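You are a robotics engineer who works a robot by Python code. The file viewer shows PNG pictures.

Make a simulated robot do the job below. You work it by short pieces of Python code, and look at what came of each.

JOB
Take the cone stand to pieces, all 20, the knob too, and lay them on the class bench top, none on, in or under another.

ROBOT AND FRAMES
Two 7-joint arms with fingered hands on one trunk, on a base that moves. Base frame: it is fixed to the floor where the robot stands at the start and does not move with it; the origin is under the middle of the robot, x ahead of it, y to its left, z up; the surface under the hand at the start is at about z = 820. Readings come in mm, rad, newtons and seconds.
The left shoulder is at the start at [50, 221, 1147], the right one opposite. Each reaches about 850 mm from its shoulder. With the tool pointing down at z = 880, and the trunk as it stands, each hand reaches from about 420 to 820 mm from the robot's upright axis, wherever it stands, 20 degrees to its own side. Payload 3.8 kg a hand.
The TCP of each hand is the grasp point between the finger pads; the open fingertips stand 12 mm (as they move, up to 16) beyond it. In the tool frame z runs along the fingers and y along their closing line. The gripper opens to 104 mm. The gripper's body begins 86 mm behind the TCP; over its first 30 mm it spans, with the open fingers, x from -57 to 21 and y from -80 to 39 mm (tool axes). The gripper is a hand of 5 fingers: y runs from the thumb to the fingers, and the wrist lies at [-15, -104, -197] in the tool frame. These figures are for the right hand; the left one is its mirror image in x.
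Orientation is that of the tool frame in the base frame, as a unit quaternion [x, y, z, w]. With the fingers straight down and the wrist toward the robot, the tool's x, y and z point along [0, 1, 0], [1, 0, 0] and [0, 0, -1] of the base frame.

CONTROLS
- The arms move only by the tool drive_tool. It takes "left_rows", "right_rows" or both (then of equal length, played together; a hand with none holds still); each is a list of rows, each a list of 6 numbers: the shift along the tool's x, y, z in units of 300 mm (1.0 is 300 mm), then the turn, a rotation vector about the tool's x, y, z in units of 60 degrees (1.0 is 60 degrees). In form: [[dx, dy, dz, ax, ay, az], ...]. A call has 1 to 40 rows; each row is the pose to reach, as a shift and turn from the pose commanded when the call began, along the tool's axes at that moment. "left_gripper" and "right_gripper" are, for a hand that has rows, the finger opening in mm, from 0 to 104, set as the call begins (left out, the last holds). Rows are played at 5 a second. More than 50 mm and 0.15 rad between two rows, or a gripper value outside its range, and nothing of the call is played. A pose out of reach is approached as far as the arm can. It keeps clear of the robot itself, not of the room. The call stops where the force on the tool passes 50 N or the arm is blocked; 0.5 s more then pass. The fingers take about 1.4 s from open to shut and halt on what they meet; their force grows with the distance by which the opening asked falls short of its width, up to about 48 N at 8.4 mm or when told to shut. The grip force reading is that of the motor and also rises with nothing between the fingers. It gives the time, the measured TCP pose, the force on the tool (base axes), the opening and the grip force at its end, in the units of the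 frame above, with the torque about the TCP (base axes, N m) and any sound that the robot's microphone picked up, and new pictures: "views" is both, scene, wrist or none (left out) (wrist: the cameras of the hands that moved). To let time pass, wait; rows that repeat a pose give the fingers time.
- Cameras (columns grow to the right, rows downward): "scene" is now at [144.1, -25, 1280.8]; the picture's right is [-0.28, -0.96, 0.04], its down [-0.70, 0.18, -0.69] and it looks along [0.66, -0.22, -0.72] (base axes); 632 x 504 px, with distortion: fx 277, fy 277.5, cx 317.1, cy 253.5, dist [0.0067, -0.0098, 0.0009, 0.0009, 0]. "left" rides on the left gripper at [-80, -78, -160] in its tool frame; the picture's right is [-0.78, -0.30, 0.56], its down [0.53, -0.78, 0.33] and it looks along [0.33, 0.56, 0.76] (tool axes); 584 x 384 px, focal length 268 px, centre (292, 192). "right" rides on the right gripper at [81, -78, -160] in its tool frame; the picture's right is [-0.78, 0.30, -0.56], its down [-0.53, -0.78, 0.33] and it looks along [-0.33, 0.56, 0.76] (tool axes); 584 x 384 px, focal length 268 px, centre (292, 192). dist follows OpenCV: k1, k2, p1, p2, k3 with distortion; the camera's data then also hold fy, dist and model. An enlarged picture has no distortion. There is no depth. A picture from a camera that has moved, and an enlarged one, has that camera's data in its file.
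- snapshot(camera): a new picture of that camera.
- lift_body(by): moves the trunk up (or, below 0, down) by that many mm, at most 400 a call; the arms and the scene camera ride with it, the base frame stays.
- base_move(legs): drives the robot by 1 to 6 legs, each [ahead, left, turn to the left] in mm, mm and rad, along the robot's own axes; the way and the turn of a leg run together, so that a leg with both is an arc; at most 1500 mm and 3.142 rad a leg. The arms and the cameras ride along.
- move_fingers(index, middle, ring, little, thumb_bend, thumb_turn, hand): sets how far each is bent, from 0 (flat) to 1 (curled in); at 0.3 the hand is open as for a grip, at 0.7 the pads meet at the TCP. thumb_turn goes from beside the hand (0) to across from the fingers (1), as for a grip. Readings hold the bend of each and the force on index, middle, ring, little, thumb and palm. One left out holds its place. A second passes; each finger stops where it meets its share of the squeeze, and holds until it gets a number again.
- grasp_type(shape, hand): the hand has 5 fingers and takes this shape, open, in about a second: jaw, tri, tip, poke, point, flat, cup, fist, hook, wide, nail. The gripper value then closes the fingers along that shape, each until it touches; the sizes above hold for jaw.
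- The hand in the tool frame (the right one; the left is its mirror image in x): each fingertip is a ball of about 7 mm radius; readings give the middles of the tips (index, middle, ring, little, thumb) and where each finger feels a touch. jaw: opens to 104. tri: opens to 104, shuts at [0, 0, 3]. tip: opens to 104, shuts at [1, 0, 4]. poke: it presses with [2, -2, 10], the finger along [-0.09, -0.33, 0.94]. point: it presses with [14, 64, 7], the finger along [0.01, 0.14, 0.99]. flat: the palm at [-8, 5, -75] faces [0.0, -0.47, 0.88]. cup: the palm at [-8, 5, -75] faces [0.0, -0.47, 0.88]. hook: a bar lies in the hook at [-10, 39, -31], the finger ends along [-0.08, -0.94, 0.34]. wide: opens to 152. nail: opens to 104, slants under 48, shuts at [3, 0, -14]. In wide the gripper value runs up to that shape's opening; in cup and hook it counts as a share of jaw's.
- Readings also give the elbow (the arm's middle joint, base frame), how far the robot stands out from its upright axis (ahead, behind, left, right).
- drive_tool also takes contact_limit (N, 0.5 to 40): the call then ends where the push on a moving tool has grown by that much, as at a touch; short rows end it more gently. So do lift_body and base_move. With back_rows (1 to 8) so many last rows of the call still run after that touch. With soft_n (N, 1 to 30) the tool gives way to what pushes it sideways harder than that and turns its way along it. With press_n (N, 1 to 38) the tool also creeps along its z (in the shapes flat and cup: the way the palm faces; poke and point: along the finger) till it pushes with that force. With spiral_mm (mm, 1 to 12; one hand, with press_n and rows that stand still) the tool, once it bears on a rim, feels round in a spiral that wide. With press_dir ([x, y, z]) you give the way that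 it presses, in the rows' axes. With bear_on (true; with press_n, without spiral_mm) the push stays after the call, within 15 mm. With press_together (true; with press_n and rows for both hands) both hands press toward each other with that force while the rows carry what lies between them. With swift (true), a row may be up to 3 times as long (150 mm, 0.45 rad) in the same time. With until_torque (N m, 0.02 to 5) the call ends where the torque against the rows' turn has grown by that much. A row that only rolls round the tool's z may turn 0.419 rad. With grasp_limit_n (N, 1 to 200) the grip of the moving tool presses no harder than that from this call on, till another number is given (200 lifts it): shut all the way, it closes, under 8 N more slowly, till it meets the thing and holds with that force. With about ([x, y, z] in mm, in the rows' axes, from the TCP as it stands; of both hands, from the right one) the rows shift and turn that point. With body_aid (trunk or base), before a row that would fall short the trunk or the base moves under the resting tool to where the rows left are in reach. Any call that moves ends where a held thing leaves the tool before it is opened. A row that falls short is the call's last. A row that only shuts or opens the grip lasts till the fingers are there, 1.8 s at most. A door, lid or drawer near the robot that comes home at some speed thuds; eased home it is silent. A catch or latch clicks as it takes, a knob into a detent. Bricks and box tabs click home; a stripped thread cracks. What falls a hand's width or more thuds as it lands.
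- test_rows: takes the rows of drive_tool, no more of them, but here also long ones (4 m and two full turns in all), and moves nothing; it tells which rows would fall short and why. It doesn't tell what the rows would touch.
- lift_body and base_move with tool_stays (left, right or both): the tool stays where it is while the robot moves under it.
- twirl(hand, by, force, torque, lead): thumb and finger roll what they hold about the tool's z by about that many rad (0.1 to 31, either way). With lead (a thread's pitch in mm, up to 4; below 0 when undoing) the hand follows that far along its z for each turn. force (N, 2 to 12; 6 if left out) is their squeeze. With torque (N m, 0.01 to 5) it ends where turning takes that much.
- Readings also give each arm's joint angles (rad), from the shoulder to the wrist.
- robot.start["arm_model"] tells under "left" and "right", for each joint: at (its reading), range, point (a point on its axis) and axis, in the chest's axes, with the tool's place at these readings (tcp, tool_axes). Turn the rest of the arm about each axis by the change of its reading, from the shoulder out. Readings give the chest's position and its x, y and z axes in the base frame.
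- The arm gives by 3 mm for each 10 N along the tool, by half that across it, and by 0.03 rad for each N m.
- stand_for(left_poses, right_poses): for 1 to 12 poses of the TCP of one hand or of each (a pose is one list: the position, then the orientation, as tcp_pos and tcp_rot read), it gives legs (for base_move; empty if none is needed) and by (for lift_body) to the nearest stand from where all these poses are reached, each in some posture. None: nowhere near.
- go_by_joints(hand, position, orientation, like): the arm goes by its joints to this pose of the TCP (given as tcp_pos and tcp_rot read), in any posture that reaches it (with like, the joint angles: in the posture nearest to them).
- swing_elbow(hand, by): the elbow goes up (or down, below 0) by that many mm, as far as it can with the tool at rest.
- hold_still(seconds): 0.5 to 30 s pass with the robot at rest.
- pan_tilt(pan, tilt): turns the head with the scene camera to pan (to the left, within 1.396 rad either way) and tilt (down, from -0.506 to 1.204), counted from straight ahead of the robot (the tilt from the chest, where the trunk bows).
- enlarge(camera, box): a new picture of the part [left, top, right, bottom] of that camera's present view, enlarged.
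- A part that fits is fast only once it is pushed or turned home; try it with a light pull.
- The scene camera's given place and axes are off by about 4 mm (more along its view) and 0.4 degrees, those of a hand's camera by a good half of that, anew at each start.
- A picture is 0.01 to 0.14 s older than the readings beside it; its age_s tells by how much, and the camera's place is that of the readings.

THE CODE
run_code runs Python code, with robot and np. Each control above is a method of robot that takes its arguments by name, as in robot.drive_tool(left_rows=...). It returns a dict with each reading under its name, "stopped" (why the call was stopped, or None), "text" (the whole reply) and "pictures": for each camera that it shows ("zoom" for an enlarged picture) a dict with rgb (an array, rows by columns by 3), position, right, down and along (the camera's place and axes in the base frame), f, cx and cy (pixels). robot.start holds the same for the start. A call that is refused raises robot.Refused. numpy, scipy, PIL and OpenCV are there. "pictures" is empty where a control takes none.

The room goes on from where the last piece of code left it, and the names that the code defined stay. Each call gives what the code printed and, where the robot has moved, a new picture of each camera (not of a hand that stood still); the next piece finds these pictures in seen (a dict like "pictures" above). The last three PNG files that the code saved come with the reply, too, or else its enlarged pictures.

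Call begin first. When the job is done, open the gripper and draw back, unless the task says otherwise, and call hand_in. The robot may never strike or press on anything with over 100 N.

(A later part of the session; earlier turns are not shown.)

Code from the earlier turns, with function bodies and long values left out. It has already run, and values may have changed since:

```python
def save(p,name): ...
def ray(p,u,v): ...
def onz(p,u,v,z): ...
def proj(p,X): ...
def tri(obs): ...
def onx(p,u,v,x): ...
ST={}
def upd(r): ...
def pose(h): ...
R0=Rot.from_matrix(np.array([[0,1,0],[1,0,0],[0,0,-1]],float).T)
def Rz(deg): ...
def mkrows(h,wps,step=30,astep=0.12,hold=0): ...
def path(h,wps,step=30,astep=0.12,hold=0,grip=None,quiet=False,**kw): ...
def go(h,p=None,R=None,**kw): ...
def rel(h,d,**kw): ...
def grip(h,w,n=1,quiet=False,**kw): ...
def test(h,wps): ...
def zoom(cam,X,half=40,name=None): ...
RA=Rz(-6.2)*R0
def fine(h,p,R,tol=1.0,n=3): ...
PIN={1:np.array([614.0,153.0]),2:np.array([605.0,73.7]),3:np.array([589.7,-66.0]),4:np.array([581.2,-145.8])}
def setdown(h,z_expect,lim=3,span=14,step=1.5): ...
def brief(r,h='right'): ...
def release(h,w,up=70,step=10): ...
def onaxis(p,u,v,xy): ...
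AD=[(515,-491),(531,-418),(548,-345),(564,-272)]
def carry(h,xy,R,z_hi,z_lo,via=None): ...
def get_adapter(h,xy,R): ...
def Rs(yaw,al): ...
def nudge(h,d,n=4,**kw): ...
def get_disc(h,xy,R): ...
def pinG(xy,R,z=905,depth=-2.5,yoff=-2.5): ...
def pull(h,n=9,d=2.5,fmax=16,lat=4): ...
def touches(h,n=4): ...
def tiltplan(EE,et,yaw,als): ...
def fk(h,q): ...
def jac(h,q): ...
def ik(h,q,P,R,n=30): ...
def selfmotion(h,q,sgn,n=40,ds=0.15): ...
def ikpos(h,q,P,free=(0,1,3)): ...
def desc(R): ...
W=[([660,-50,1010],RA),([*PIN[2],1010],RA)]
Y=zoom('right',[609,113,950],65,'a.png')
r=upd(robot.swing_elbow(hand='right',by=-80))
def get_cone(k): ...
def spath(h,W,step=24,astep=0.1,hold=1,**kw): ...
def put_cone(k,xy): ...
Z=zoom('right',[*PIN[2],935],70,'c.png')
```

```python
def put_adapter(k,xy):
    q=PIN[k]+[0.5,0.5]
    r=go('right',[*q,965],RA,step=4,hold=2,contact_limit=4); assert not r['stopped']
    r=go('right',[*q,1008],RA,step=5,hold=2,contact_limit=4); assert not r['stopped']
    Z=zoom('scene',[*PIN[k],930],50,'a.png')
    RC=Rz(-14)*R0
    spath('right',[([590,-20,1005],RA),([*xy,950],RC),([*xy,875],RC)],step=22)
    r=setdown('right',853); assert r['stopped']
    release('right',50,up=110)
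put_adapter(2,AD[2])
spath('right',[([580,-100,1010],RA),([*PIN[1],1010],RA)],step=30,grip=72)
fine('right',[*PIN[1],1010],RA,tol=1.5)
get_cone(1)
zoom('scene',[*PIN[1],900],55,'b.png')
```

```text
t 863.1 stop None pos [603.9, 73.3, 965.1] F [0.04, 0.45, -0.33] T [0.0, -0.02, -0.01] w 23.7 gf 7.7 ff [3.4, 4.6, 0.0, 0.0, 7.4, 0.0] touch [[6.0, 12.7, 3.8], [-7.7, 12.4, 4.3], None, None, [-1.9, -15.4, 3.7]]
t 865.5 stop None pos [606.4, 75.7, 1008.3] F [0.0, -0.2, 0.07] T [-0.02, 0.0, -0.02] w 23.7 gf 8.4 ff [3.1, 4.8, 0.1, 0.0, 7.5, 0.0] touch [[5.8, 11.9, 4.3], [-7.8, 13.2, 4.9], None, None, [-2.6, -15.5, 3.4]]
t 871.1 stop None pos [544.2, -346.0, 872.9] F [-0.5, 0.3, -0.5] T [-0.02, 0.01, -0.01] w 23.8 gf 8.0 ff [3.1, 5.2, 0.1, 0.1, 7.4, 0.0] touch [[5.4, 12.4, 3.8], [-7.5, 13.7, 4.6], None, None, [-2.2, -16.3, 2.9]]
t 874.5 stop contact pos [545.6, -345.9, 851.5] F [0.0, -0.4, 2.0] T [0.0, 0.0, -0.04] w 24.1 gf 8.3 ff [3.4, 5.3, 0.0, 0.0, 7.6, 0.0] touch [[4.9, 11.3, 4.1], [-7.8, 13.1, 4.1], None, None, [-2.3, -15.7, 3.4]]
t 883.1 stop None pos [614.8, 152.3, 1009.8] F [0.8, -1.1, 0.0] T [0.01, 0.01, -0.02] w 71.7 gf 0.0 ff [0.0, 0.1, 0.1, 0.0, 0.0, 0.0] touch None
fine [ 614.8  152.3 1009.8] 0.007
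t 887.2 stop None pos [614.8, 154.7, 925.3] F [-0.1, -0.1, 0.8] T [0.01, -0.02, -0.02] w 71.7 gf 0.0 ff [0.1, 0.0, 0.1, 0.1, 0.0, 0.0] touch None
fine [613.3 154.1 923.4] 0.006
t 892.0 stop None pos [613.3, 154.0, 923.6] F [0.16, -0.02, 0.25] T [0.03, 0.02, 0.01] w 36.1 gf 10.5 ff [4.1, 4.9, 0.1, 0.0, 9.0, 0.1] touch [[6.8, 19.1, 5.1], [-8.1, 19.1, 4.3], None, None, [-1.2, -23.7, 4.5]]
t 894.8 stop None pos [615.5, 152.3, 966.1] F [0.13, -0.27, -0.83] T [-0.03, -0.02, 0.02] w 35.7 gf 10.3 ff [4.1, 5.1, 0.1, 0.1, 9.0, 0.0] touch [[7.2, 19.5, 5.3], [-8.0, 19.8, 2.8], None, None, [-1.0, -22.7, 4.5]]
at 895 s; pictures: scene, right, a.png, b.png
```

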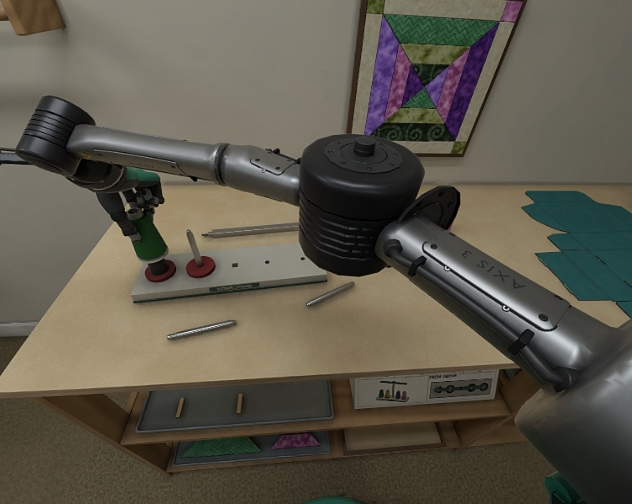

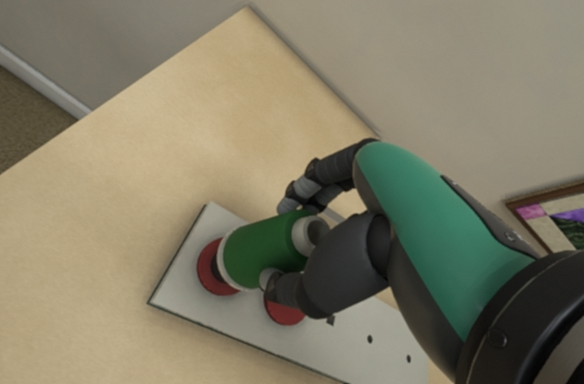

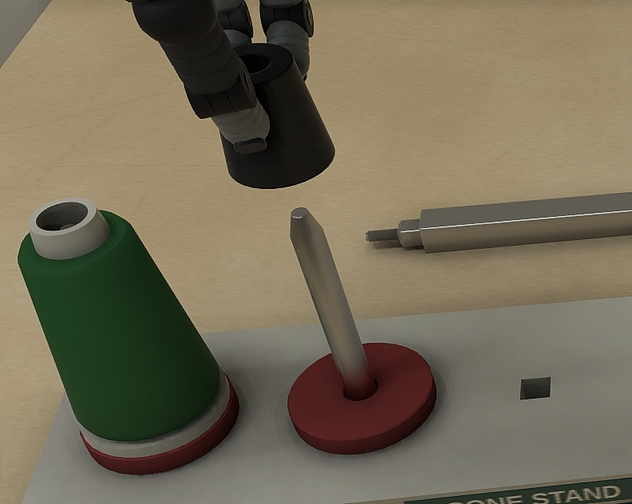

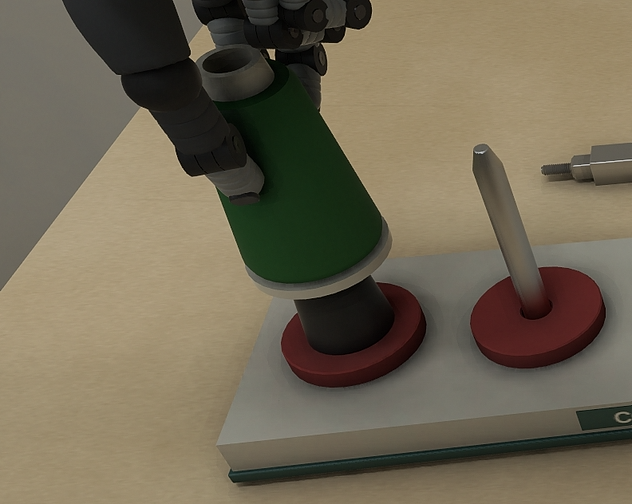

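```python
put_cone(1,(662,-286))
zoom('scene',[600,-400,860],80,'a.png')
spath('right',[([600,-100,1010],RA),([*PIN[1],1000],RA)],step=30,grip=56)
fine('right',[*PIN[1],990],RA,tol=1.5)
get_adapter('right',PIN[1],RA)
Z=zoom('right',[*PIN[1],935],70,'c.png'); print(proj(Z,[*PIN[1],950.5]))
```

```text
t 898.8 stop None pos [615.2, 152.3, 1052.5] F [0.3, -0.2, -1.4] T [0.0, 0.02, -0.02] w 36.3 gf 9.8 ff [5.0, 4.6, 0.1, 0.1, 9.4, 0.0] touch [[6.8, 18.6, 5.1], [-7.2, 18.1, 4.1], None, None, [0.2, -24.4, 4.1]]
t 903.6 stop None pos [663.8, -285.3, 1008.2] F [-0.2, -0.7, -0.4] T [0.03, -0.01, 0.03] w 36.3 gf 9.5 ff [5.0, 4.8, 0.1, 0.0, 9.2, 0.0] touch [[7.1, 18.6, 4.0], [-8.1, 18.9, 3.3], None, None, [-0.8, -24.2, 4.0]]
t 905.6 stop None pos [660.5, -285.6, 913.7] F [0.5, 0.0, -0.9] T [-0.01, 0.01, 0.0] w 36.4 gf 9.8 ff [5.3, 4.5, 0.0, 0.0, 9.4, 0.0] touch [[6.4, 18.7, 3.6], [-7.7, 18.4, 4.3], None, None, [0.6, -22.6, 2.7]]
t 909.0 stop contact pos [662.5, -286.1, 886.5] F [-0.8, -0.2, 1.0] T [-0.01, 0.07, -0.03] w 35.7 gf 9.6 ff [4.4, 5.0, 0.0, 0.0, 9.2, 0.0] touch [[7.0, 19.0, 4.2], [-7.6, 18.9, 3.6], None, None, [-0.5, -23.3, 3.7]]
t 917.1 stop None pos [613.3, 152.3, 1000.2] F [-0.1, -0.2, -0.2] T [0.01, 0.04, -0.01] w 55.4 gf 0.0 ff [0.0, 0.0, 0.0, 0.1, 0.0, 0.1] touch None
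fine [614.1 152.  990.8] 0.005
t 923.4 stop None pos [614.5, 153.7, 888.8] F [-0.1, -0.2, 0.1] T [-0.01, 0.02, 0.0] w 55.4 gf 0.1 ff [0.0, 0.1, 0.0, 0.1, 0.1, 0.0] touch None
fine [614.5 153.7 888.8] 0.006
t 925.7 stop None pos [614.3, 153.9, 888.8] F [0.29, -0.09, 0.38] T [-0.02, -0.02, 0.01] w 23.1 gf 6.2 ff [2.3, 3.9, 0.1, 0.0, 5.7, 0.0] touch [[6.6, 12.8, 3.7], [-7.3, 12.9, 4.6], None, None, [-0.4, -16.4, 3.5]]
t 928.5 stop None pos [616.0, 153.7, 928.9] F [0.2, -0.42, -0.47] T [-0.01, -0.02, -0.01] w 22.0 gf 8.3 ff [3.1, 4.4, 0.1, 0.0, 7.4, 0.1] touch [[5.0, 11.8, 4.8], [-7.1, 12.8, 4.5], None, None, [0.0, -15.4, 3.5]]
[331.7  181.98]
at 929 s; pictures: scene, right, a.png, c.png
```

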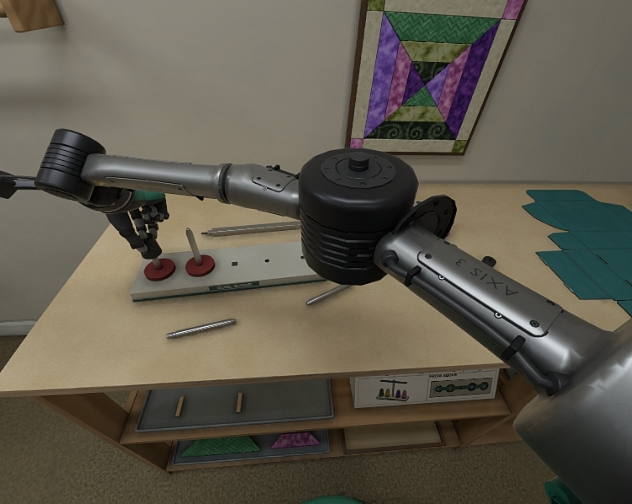

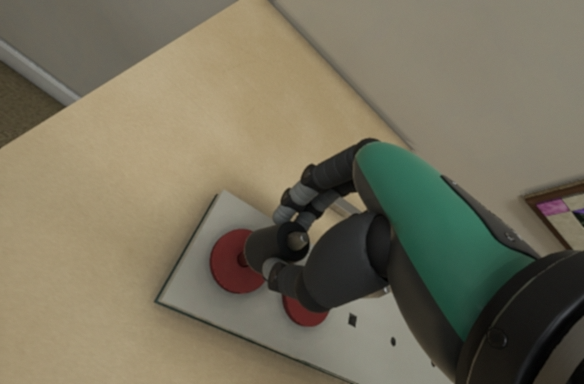

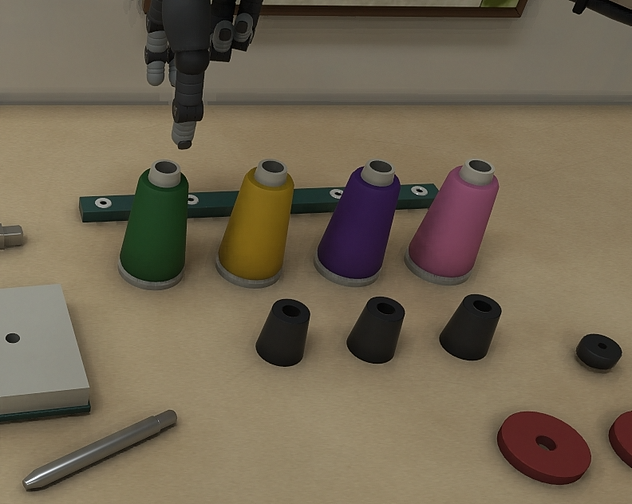

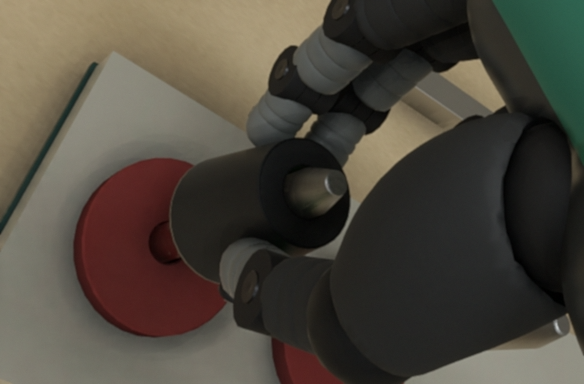

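```python
put_adapter(1,AD[3])
def grip_pin(k):
    G=np.array([*PIN[k],921.])+RA.apply([0,1.2,0])
    spath('right',[([G[0],G[1],985],RA)],step=24,grip=34)
    fine('right',[G[0],G[1],985],RA,tol=1.3)
    r=go('right',G,RA,step=8,hold=1,contact_limit=3); assert not r['stopped']
    fine('right',G,RA,tol=1.0)
    r=grip('right',0,n=6,grasp_limit_n=13); print(r['right_fingertips'])
    touches('right',2)
spath('right',[([580,-100,1000],RA)],step=30)
grip_pin(2)
zoom('scene',[*PIN[2],900],40,'b.png'); zoom('right',[*PIN[2],915],60,'c.png')
```

```text
t 931.1 stop None pos [613.1, 153.2, 966.5] F [1.23, -0.23, -0.28] T [0.02, -0.05, 0.01] w 23.6 gf 7.9 ff [3.3, 5.5, 0.0, 0.0, 6.8, 0.1] touch [[6.0, 11.9, 4.6], [-6.9, 12.8, 4.0], None, None, [-0.3, -15.7, 3.4]]
t 933.6 stop None pos [614.8, 153.7, 1007.2] F [0.0, 0.11, 0.27] T [0.0, 0.01, 0.01] w 24.4 gf 7.3 ff [3.0, 4.4, 0.1, 0.0, 7.0, 0.1] touch [[6.1, 12.2, 4.3], [-6.9, 12.9, 4.1], None, None, [-0.1, -15.7, 3.2]]
t 938.9 stop None pos [563.7, -273.0, 876.0] F [-1.0, 0.0, -0.6] T [-0.03, -0.04, 0.0] w 23.2 gf 8.4 ff [3.1, 4.3, 0.1, 0.0, 6.9, 0.1] touch [[6.4, 11.6, 3.5], [-7.8, 13.0, 4.6], None, None, [-0.8, -15.2, 3.0]]
t 942.3 stop contact pos [564.4, -272.3, 852.6] F [0.1, 1.0, 1.8] T [-0.01, 0.0, 0.01] w 23.8 gf 7.3 ff [3.1, 4.9, 0.0, 0.0, 7.2, 0.1] touch [[5.8, 11.8, 4.0], [-7.3, 12.6, 5.0], None, None, [0.1, -15.6, 2.9]]
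t 948.6 stop None pos [581.0, -100.2, 1000.1] F [0.1, 0.0, -0.6] T [0.0, 0.01, -0.01] w 50.0 gf 0.0 ff [0.1, 0.1, 0.0, 0.0, 0.0, 0.1] touch None
t 950.7 stop None pos [605.1, 71.9, 983.6] F [-0.5, -0.1, 0.2] T [0.02, 0.01, 0.01] w 34.9 gf 0.1 ff [0.0, 0.0, 0.0, 0.0, 0.0, 0.0] touch None
fine [605.7  72.8 985.7] 0.004
t 955.5 stop None pos [608.5, 74.0, 919.6] F [0.3, -0.9, -0.4] T [-0.01, -0.03, 0.01] w 34.9 gf 0.0 ff [0.0, 0.0, 0.1, 0.0, 0.1, 0.0] touch None
fine [605.4  73.3 920.9] 0.009
t 960.5 stop None pos [605.2, 73.0, 920.8] F [-0.11, 0.08, 0.03] T [-0.04, 0.03, -0.02] w 3.1 gf 10.0 ff [5.2, 8.1, 0.0, 0.0, 9.5, 0.1] touch [[4.9, 2.3, 3.0], [-3.6, 2.4, 6.6], None, None, [0.5, -6.9, 3.2]]
[[8.8, 6.5, 2.0], [-9.3, 4.9, 4.3], [-23.4, -6.1, -63.7], [-36.5, -6.2, -68.9], [0.3, -12.6, 2.3]]
touch [[3.9, 3.0, 3.0], [-5.8, 1.8, 4.4], [-0.2, -6.0, 2.8]] dz [0.  0.6 0.5] F [-0.38, 0.06, -0.18] w 3.7 gf 10.7
at 962 s; pictures: scene, right, a.png, b.png, c.png
```

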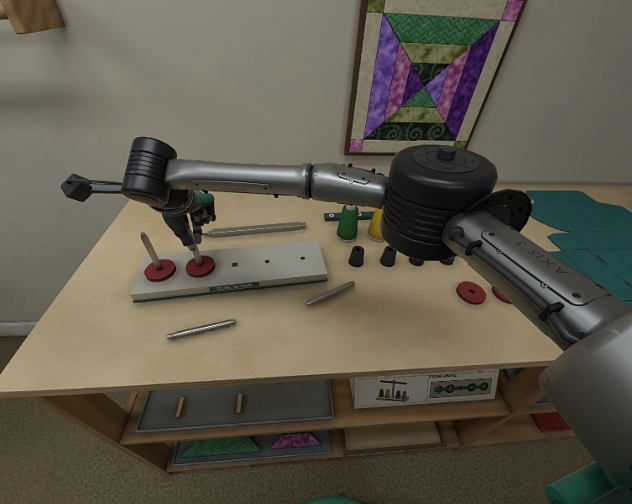

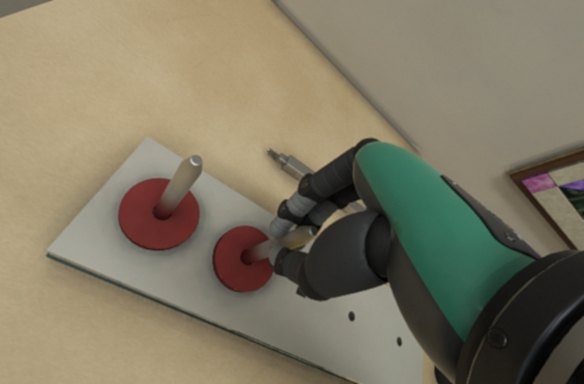

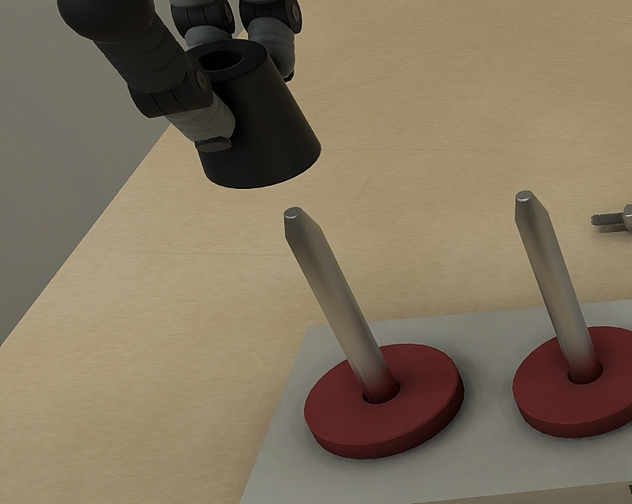

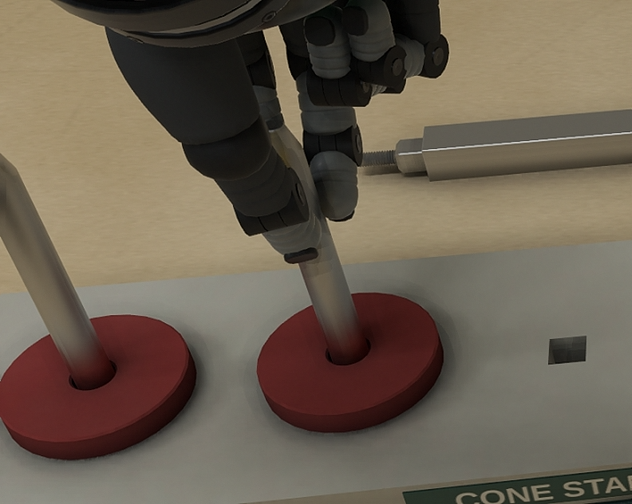

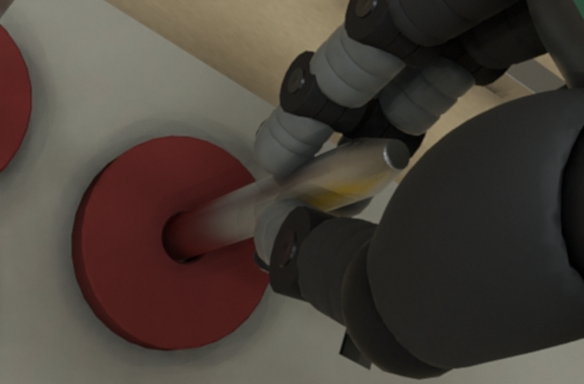

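```python
ZB0=zoom('scene',[565,170,835],25)
ok=pull('right',n=4,d=2.5,fmax=13); print(ok)
ZB1=zoom('scene',[565,170,835],25); save(np.hstack([ZB0['rgb'],ZB1['rgb']]),'c.png')
zoom('scene',[*PIN[2],900],40,'b.png')
```

```text
t 962.4 stop None pos [605.9, 72.9, 921.4] F [-0.62, -0.56, -3.83] T [-0.1, 0.0, -0.01] w 3.0 gf 12.9 ff [7.9, 12.8, 0.0, 0.0, 10.4, 0.0] touch [[4.9, 3.4, 4.9], [-4.8, 2.8, 7.6], None, None, [0.3, -7.1, 2.6]]
t 963.3 stop None pos [606.6, 72.8, 922.9] F [-0.79, -0.57, -8.56] T [-0.05, 0.05, -0.01] w 2.2 gf 12.6 ff [7.8, 11.2, 0.0, 0.1, 9.7, 0.1] touch [[5.7, 4.2, 4.2], [-4.4, 2.9, 7.2], None, None, [0.9, -5.6, 2.3]]
t 964.2 stop None pos [607.0, 73.1, 924.6] F [-1.01, -0.64, -9.14] T [-0.03, 0.01, -0.02] w 2.1 gf 13.3 ff [7.8, 11.1, 0.0, 0.1, 9.6, 0.0] touch [[4.9, 4.3, 3.4], [-4.3, 2.9, 8.1], None, None, [0.9, -5.4, 2.9]]
t 965.5 stop None pos [607.0, 74.1, 931.4] F [0.37, -0.7, -2.05] T [-0.03, 0.0, -0.03] w 3.4 gf 9.2 ff [5.3, 10.1, 0.1, 0.1, 8.2, 0.0] touch [[5.0, 3.2, 4.0], [-4.0, 1.8, 7.6], None, None, [0.5, -6.8, 3.5]]
False
at 965 s; pictures: scene, right, c.png, b.png
```

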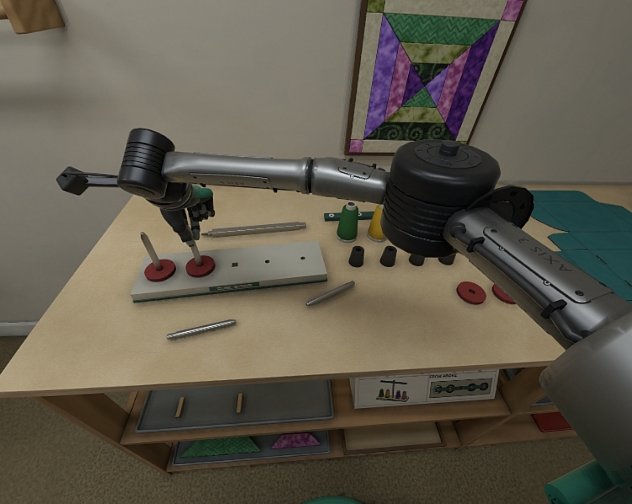

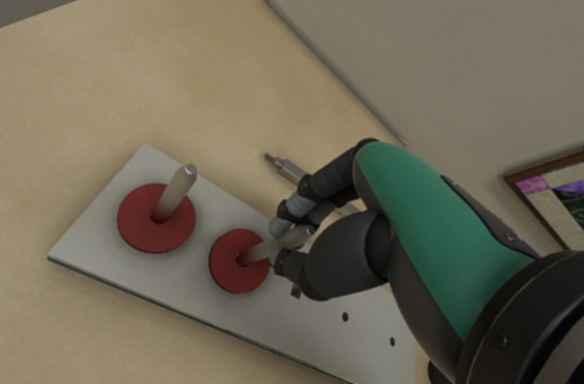

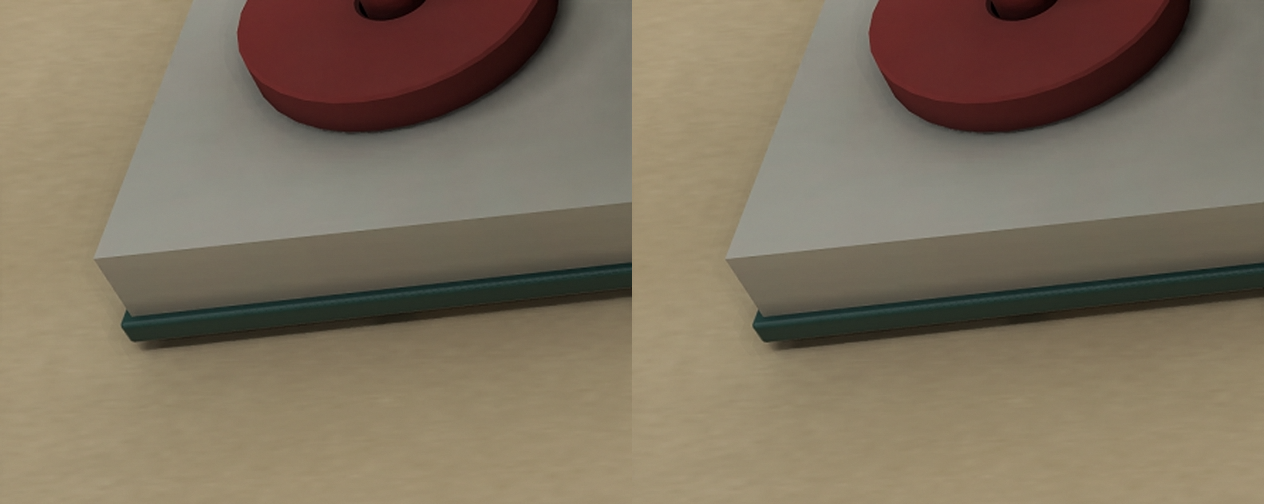

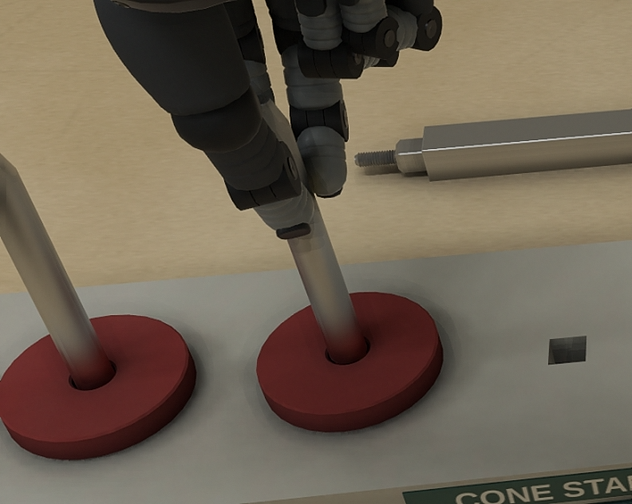

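```python
def finish_pin(k):
    r=grip('right',22,n=2,quiet=True)
    p,R=pose('right'); G=np.array([*PIN[k],p[2]-2])+RA.apply([0,1.2,0]); fine('right',G,RA,tol=1.0)
    r=grip('right',0,n=6,grasp_limit_n=9); print(r['right_fingertips']); touches('right',2)
    ok=pull('right',n=3,d=2.5,fmax=9); print(ok)
    r=rel('right',[0,0,36],step=3,hold=2,contact_limit=4); assert not r['stopped']
    touches('right',2)
    p,R=pose('right')
    return zoom('scene',p-[0,0,35],45,'a.png'), zoom('right',p-[0,0,30],70,'b.png')
ZP,ZW=finish_pin(2)
```

```text
fine [607.3  74.7 929.1] 0.005
t 972.0 stop None pos [607.3, 74.6, 928.8] F [-0.06, 0.03, 0.07] T [0.0, -0.01, 0.02] w 3.0 gf 6.5 ff [3.6, 3.8, 0.0, 0.0, 5.6, 0.0] touch [[4.7, 4.9, 4.2], [-3.6, 3.5, 3.9], None, None, [0.6, -4.9, 3.1]]
[[9.5, 9.0, 4.9], [-9.0, 5.8, 3.7], [-25.8, -6.4, -65.1], [-36.6, -6.1, -69.9], [1.5, -10.6, 3.1]]
touch [[4.5, 4.7, 3.8], [-4.4, 2.6, 4.4], [0.8, -5.0, 3.1]] dz [-1.2  0.7 -0. ] F [-0.16, -0.32, -0.07] w 3.0 gf 6.4
t 974.0 stop None pos [607.4, 73.8, 931.0] F [0.0, -0.23, -1.18] T [-0.01, 0.02, 0.0] w 2.9 gf 6.7 ff [4.1, 4.1, 0.0, 0.0, 5.8, 0.1] touch [[4.9, 4.1, 4.1], [-4.1, 2.7, 5.0], None, None, [1.1, -4.3, 2.8]]
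    ['heard: pop']
True
t 977.0 stop None pos [607.8, 73.8, 966.8] F [0.14, -0.15, 0.22] T [0.0, 0.0, -0.03] w 2.9 gf 5.8 ff [4.4, 3.6, 0.0, 0.1, 5.7, 0.0] touch [[4.6, 4.9, 3.9], [-3.6, 4.7, 4.3], None, None, [0.8, -4.6, 3.1]]
touch [[4.9, 4.8, 4.0], [-3.7, 4.0, 4.0], [0.6, -5.1, 2.9]] dz [ 0.1  0.3 -0.6] F [0.0, 0.21, -0.21] w 2.9 gf 6.0
at 978 s; pictures: scene, right, a.png, b.png
```

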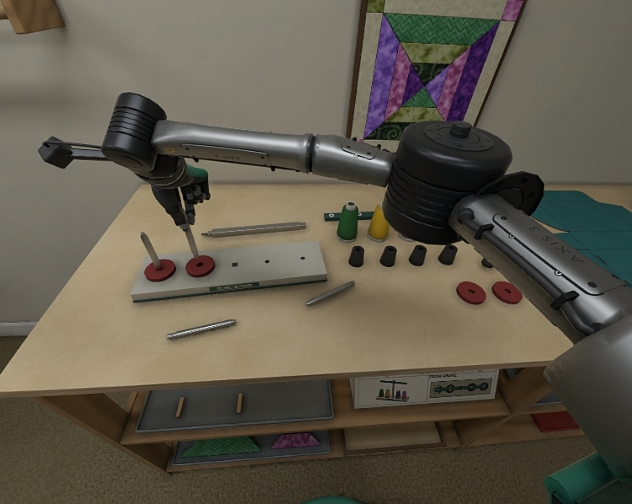

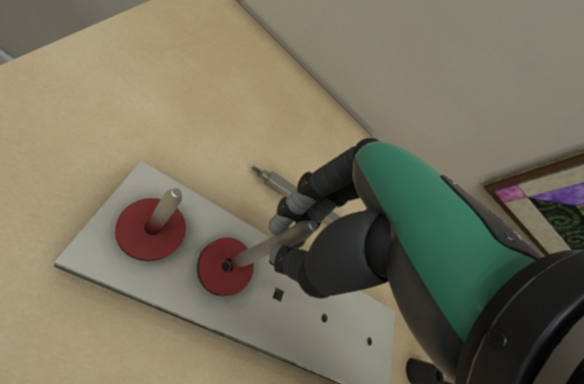

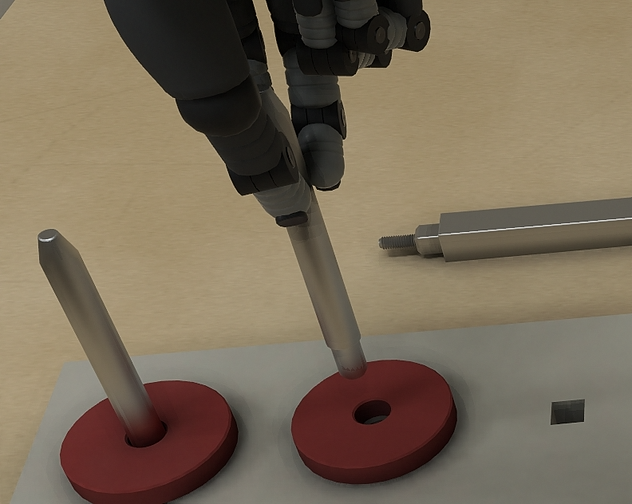

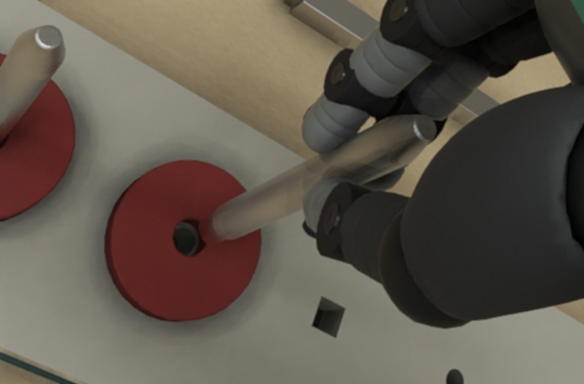

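```python
p,R=pose('right')
E,e=tri([(ZP,352,372),(ZW,213,224)]); et=R.inv().apply(E-p); print(E,e,et)
def check_lay(EE,yaw,et,via):
    Wt=tiltplan(EE,et,yaw,[90,80,70,60,50,40,33,28])
    W=via+[(Wt[0][0]+[0,0,16],Wt[0][1])]
    t1=robot.test_rows(right_rows=mkrows('right',W+Wt+[(Wt[-1][0]+[0,-8,-20],None)],step=30,astep=0.12))['text'].split('\n')[0]
    print(EE,yaw,t1[:220]); return W,'every row' in t1
for EE_,yaw in [((424,25),90),((424,25),100),((424,25),80)]:
    W,ok=check_lay(np.array([*EE_,820.]),yaw,et,[([520,50,967],Rs(yaw,90))])
```

```text
[605.37  76.12 879.46] [1.9, 1.9] [ 2.   -3.04 87.13]
[424.  25. 820.] 90 every row is in reach
[424.  25. 820.] 100 every row is in reach
[424.  25. 820.] 80 every row is in reach
at 978 s; pictures: scene
```

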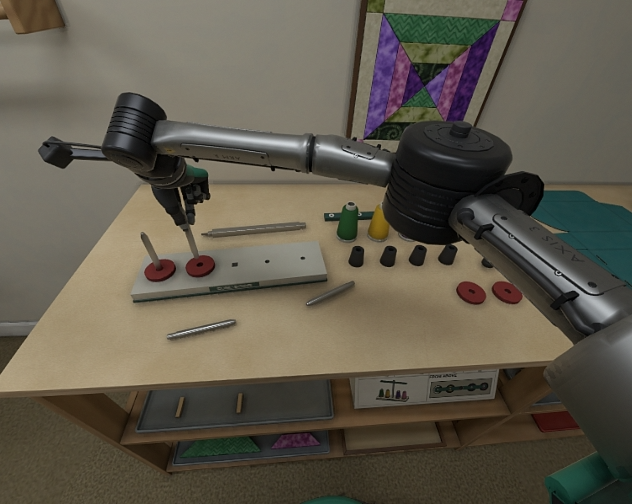

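```python
def stand_and_tilt(EE,yaw,et,via):
    W,ok=check_lay(EE,yaw,et,via); assert ok
    spath('right',W,step=14)
    r=rel('right',[0,0,-24],step=1.2,contact_limit=1.8); assert r['stopped'] and 'left the tool' not in r['stopped']
    p,R=pose('right'); assert 902<p[2]<916,p
    et2=np.array([et[0],et[1],p[2]-820.]); E2=p+R.apply(et2); E2[2]=820.5
    Wt=tiltplan(E2,et2,yaw,[85,75,65,55,45,36,28])
    r=spath('right',Wt,step=6,astep=0.05); print(r['right_joint angles'],r['right_elbow'])
    p,R=pose('right')
    return zoom('scene',p,55,'a.png')
r=upd(robot.pan_tilt(pan=-0.15,tilt=0.72))
ZP=stand_and_tilt(np.array([424,25,820.]),90,et,[([520,50,967],Rs(90,90))])
```

```text
[424.  25. 820.] 90 every row is in reach
t 982.5 stop None pos [426.6, 23.7, 925.9] F [-0.3, 0.1, 0.3] T [-0.02, -0.02, 0.02] w 3.1 gf 6.6 ff [4.4, 3.4, 0.0, 0.2, 5.0, 0.0] touch [[4.6, 5.9, 3.7], [-4.6, 4.1, 3.6], None, None, [1.0, -5.2, 3.4]]
t 986.3 stop contact pos [426.2, 23.6, 909.2] F [-0.3, 0.1, 1.7] T [0.0, 0.03, -0.02] w 3.1 gf 6.2 ff [4.4, 3.4, 0.0, 0.0, 5.4, 0.0] touch [[4.7, 5.1, 5.2], [-3.4, 4.3, 4.2], None, None, [0.2, -5.1, 2.8]]
t 991.7 stop None pos [425.8, -54.5, 866.6] F [0.3, -0.3, 0.6] T [0.01, -0.01, -0.02] w 3.1 gf 6.6 ff [4.5, 3.7, 0.1, 0.0, 5.1, 0.0] touch [[4.8, 5.0, 4.6], [-4.0, 4.5, 4.0], None, None, [0.5, -5.2, 3.0]]
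[0.695, 1.203, -1.164, 2.18, -2.878, 0.173, -1.141] [124.4, -481.5, 1042.4]
at 992 s; pictures: scene, right, a.png
```

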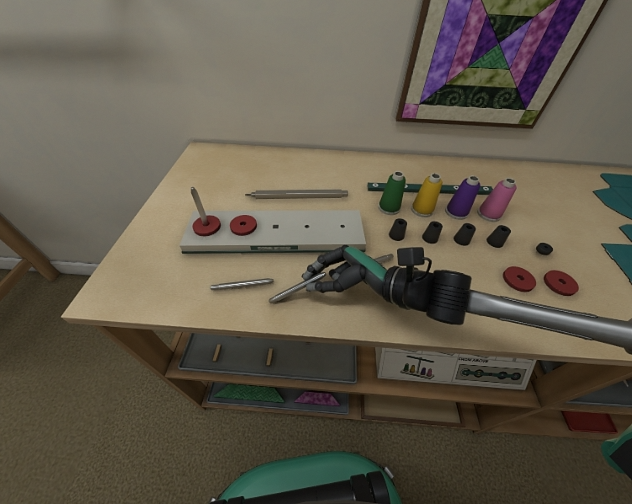

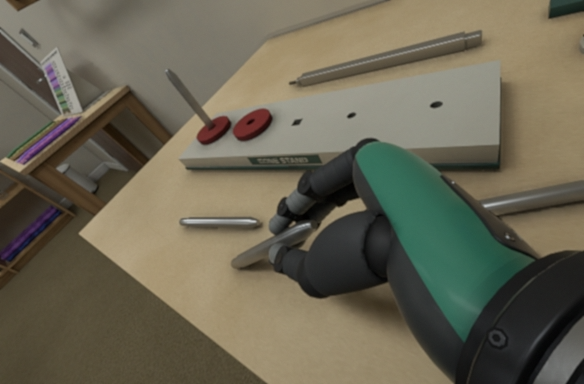

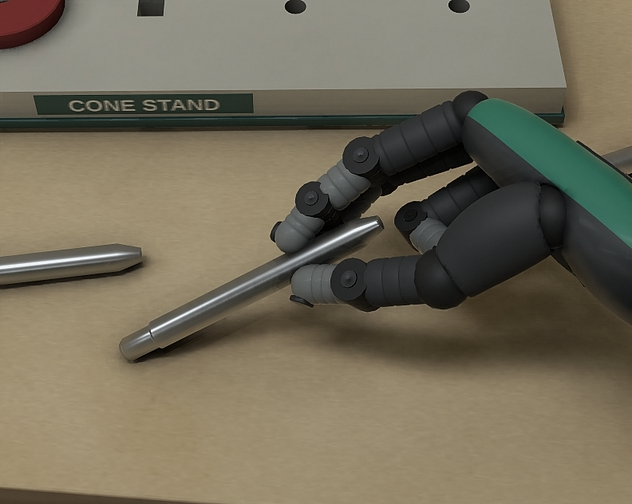

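```python
def sink_release():
    p,R=pose('right'); d=-R.apply([0,0,1]); d[2]=0; d=d/np.linalg.norm(d)*7
    t=robot.test_rows(right_rows=mkrows('right',[(p+d+[0,0,-22],None)],step=4))['text'].split('\n')[0]; print(t)
    r=go('right',[p[0]+d[0],p[1]+d[1],844.5],None,step=1.5,contact_limit=3)
    p,R=pose('right'); print(r['right_joint angles'])
    zoom('scene',p,55,'a.png')
    assert p[2]<850
    r=grip('right',0,n=2,grasp_limit_n=3,quiet=True)
    for w in [8,12,16,28]: r=grip('right',w,n=2,quiet=True)
    r=upd(robot.hold_still(seconds=1)); brief(r)
    zoom('scene',p,55,'b.png')
sink_release()
```

```text
every row is in reach
t 995.3 stop None pos [424.7, -61.4, 843.8] F [-0.5, 0.8, 1.4] T [-0.03, -0.02, 0.0] w 1.9 gf 7.0 ff [6.6, 4.5, 0.0, 1.4, 5.2, 0.0] touch [[4.9, 5.1, 5.2], [-4.0, 4.0, 3.0], None, [-49.3, 9.9, -43.3], [2.6, -4.4, 2.3]]
[0.447, 1.143, -0.935, 2.124, -2.494, 0.15, -1.625]
t 1002.2 stop None pos [427.7, -62.8, 845.4] F [-0.33, 0.08, 1.09] T [-0.09, -0.02, -0.07] w 26.8 gf 0.1 ff [0.0, 0.0, 0.0, 2.0, 0.0, 0.0] touch [None, None, None, [-52.2, 16.3, -40.6], None]
at 1002 s; pictures: scene, right, a.png, b.png
```

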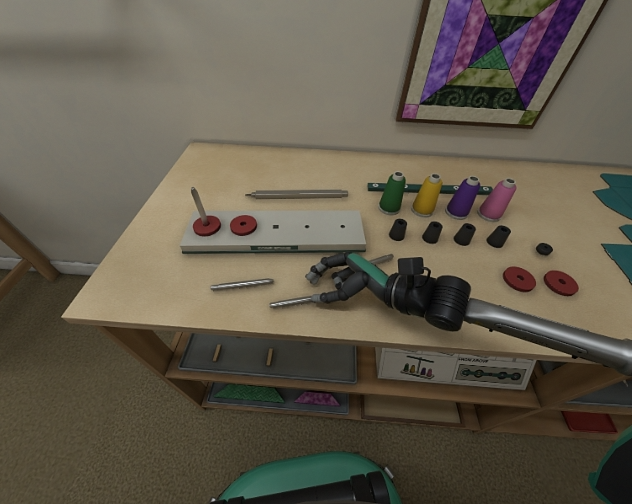

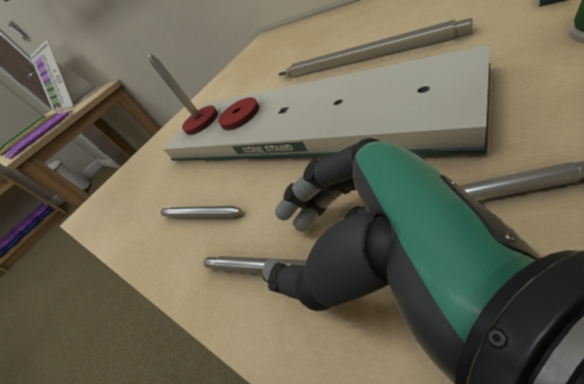

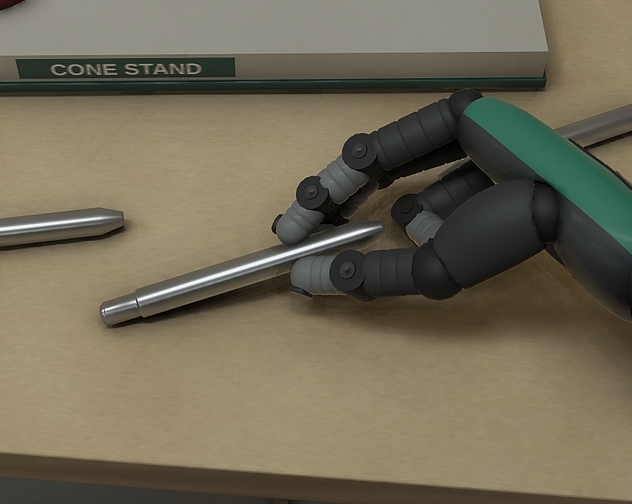

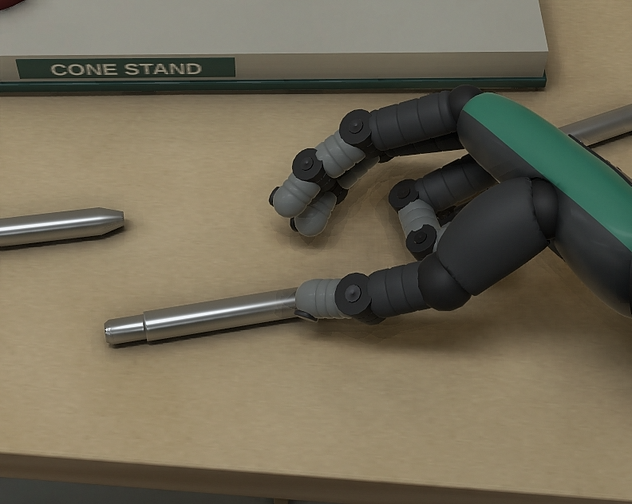

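```python
p,R=pose('right')
spath('right',[(p+[0,0,25],Rs(88,33)),(p+[10,0,70],Rs(84,55)),([500,-20,1000],RA),([600,120,1000],RA)],step=16,astep=0.09); print(ST['right_joint angles'],ST['right_elbow'])
grip_pin(1)
r=upd(robot.pan_tilt(pan=0.15,tilt=0.68))
ZB0=zoom('scene',[575,170,850],35,'a.png')
```

```text
t 1008.0 stop None pos [599.0, 118.5, 999.9] F [0.2, 0.2, -0.8] T [-0.02, 0.01, 0.0] w 26.8 gf 0.0 ff [0.0, 0.1, 0.1, 0.1, 0.1, 0.0] touch None
[1.695, -0.056, -1.379, 1.114, -2.274, 1.515, -1.902] [341.2, -173.0, 1150.0]
t 1009.1 stop None pos [614.3, 152.8, 984.8] F [0.7, -0.2, -0.3] T [0.01, 0.01, -0.02] w 31.4 gf 0.1 ff [0.0, 0.0, 0.0, 0.0, 0.1, 0.1] touch None
fine [614.3 152.8 984.8] 0.005
t 1012.0 stop None pos [615.5, 153.9, 921.4] F [0.6, 0.3, 0.6] T [0.01, 0.01, 0.0] w 31.4 gf 0.0 ff [0.1, 0.1, 0.1, 0.0, 0.0, 0.0] touch None
fine [616.2 152.3 920.7] 0.007
t 1017.3 stop None pos [616.1, 152.1, 920.3] F [-0.38, -0.03, -0.03] T [-0.03, 0.0, -0.03] w 3.6 gf 13.1 ff [8.6, 11.9, 0.0, 0.1, 11.0, 0.0] touch [[3.9, 2.4, 5.2], [-5.5, 2.0, 6.9], None, None, [0.1, -7.8, 2.4]]
[[7.9, 4.1, 3.8], [-9.2, 4.6, 3.1], [-24.6, -5.2, -64.7], [-37.1, -5.2, -70.6], [2.0, -12.8, 1.6]]
touch [[3.6, 1.8, 4.6], [-4.7, 1.6, 7.7], [0.2, -8.2, 3.2]] dz [0.9 4.1 0.2] F [-0.57, -0.52, -0.24] w 3.4 gf 12.9
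at 1020 s; pictures: scene, right, a.png
```

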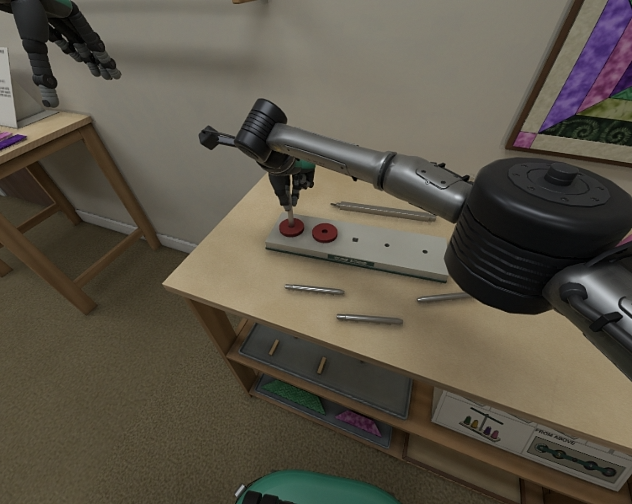

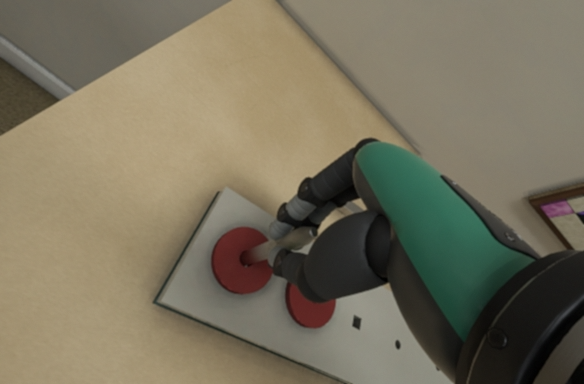

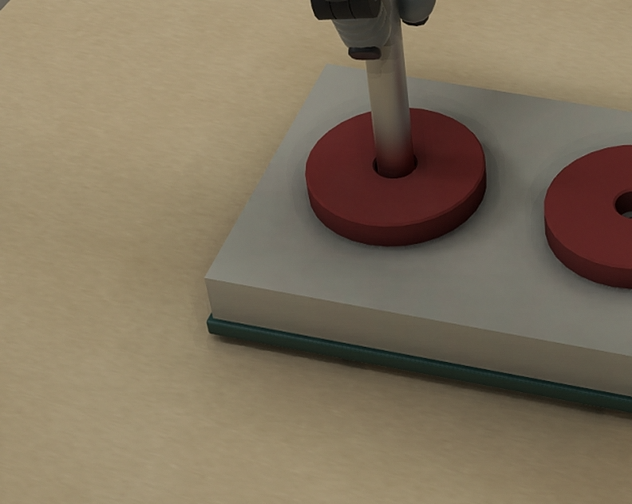

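```python
ok=pull('right',n=3,d=2.5,fmax=13); print(ok)
ZB1=zoom('scene',[575,170,850],35); save(np.hstack([ZB0['rgb'],ZB1['rgb']]),'c.png')
```

```text
t 1020.5 stop None pos [616.4, 152.5, 920.9] F [-0.72, -0.48, -4.26] T [-0.04, -0.01, 0.01] w 3.4 gf 13.3 ff [7.0, 9.6, 0.0, 0.0, 10.8, 0.1] touch [[3.8, 2.2, 3.5], [-4.8, 2.6, 6.0], None, None, [-0.8, -7.4, 2.9]]
t 1021.4 stop None pos [616.2, 153.6, 921.3] F [-0.48, -0.08, -8.58] T [0.03, -0.02, 0.01] w 3.8 gf 13.1 ff [4.4, 8.1, 0.0, 0.0, 9.6, 0.0] touch [[5.3, 0.9, 2.6], [-3.4, 3.3, 5.5], None, None, [-1.3, -6.0, 2.8]]
t 1022.7 stop None pos [616.4, 152.8, 925.3] F [-1.16, -0.01, -8.01] T [-0.01, -0.04, -0.04] w 0.1 gf 13.1 ff [5.1, 6.3, 0.0, 0.0, 9.1, 0.0] touch [[5.6, 2.1, 3.4], [-6.1, 2.0, 4.7], None, None, [-1.5, -6.2, 2.5]]
False
at 1023 s; pictures: scene, right, c.png
```

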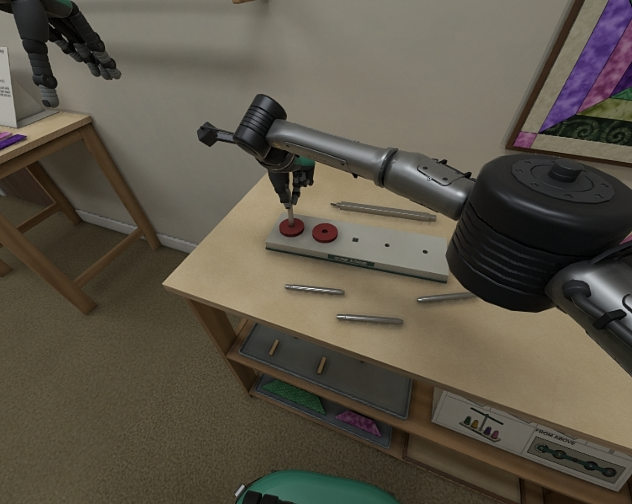

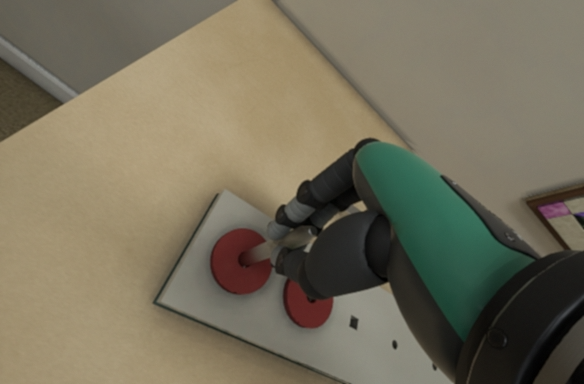

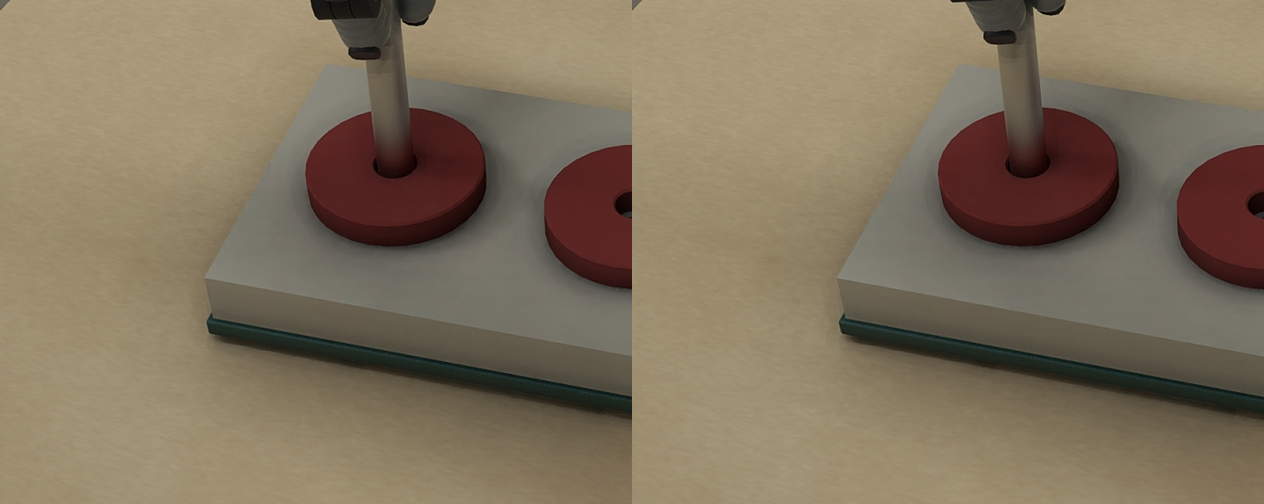

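```python
for i in range(3):
    r=nudge('right',[0,0,1.8])
    if r['right_mean force'][2]>-4.5 or 'pop' in r['text']: break
p,R=pose('right')
Z=zoom('scene',[*PIN[1],900],45,'a.png'); ZW=zoom('right',p,70,'b.png')
```

```text
t 1023.6 stop None pos [616.3, 152.4, 926.1] F [-1.44, -1.3, -8.32] T [-0.06, -0.02, 0.03] w 0.1 gf 13.3 ff [14.5, 18.2, 0.1, 0.0, 11.1, 0.0] touch [[5.7, 3.2, 4.2], [-4.0, 0.8, 7.7], None, None, [0.2, -5.8, 2.4]]
t 1024.9 stop None pos [617.5, 152.7, 931.9] F [-2.1, -1.14, -10.99] T [-0.09, -0.04, 0.0] w 0.1 gf 13.5 ff [13.4, 17.0, 0.0, 0.0, 11.8, 0.1] touch [[6.4, 2.8, 4.9], [-4.1, 0.9, 7.9], None, None, [1.2, -6.3, 2.8]]
t 1025.7 stop None pos [616.7, 152.6, 931.6] F [0.37, -0.86, -2.88] T [-0.1, -0.05, 0.03] w 0.1 gf 13.0 ff [13.2, 16.8, 0.1, 0.0, 12.0, 0.1] touch [[6.3, 2.7, 5.2], [-3.8, 1.5, 8.4], None, None, [0.8, -6.2, 3.0]]
at 1026 s; pictures: scene, right, a.png, b.png
```

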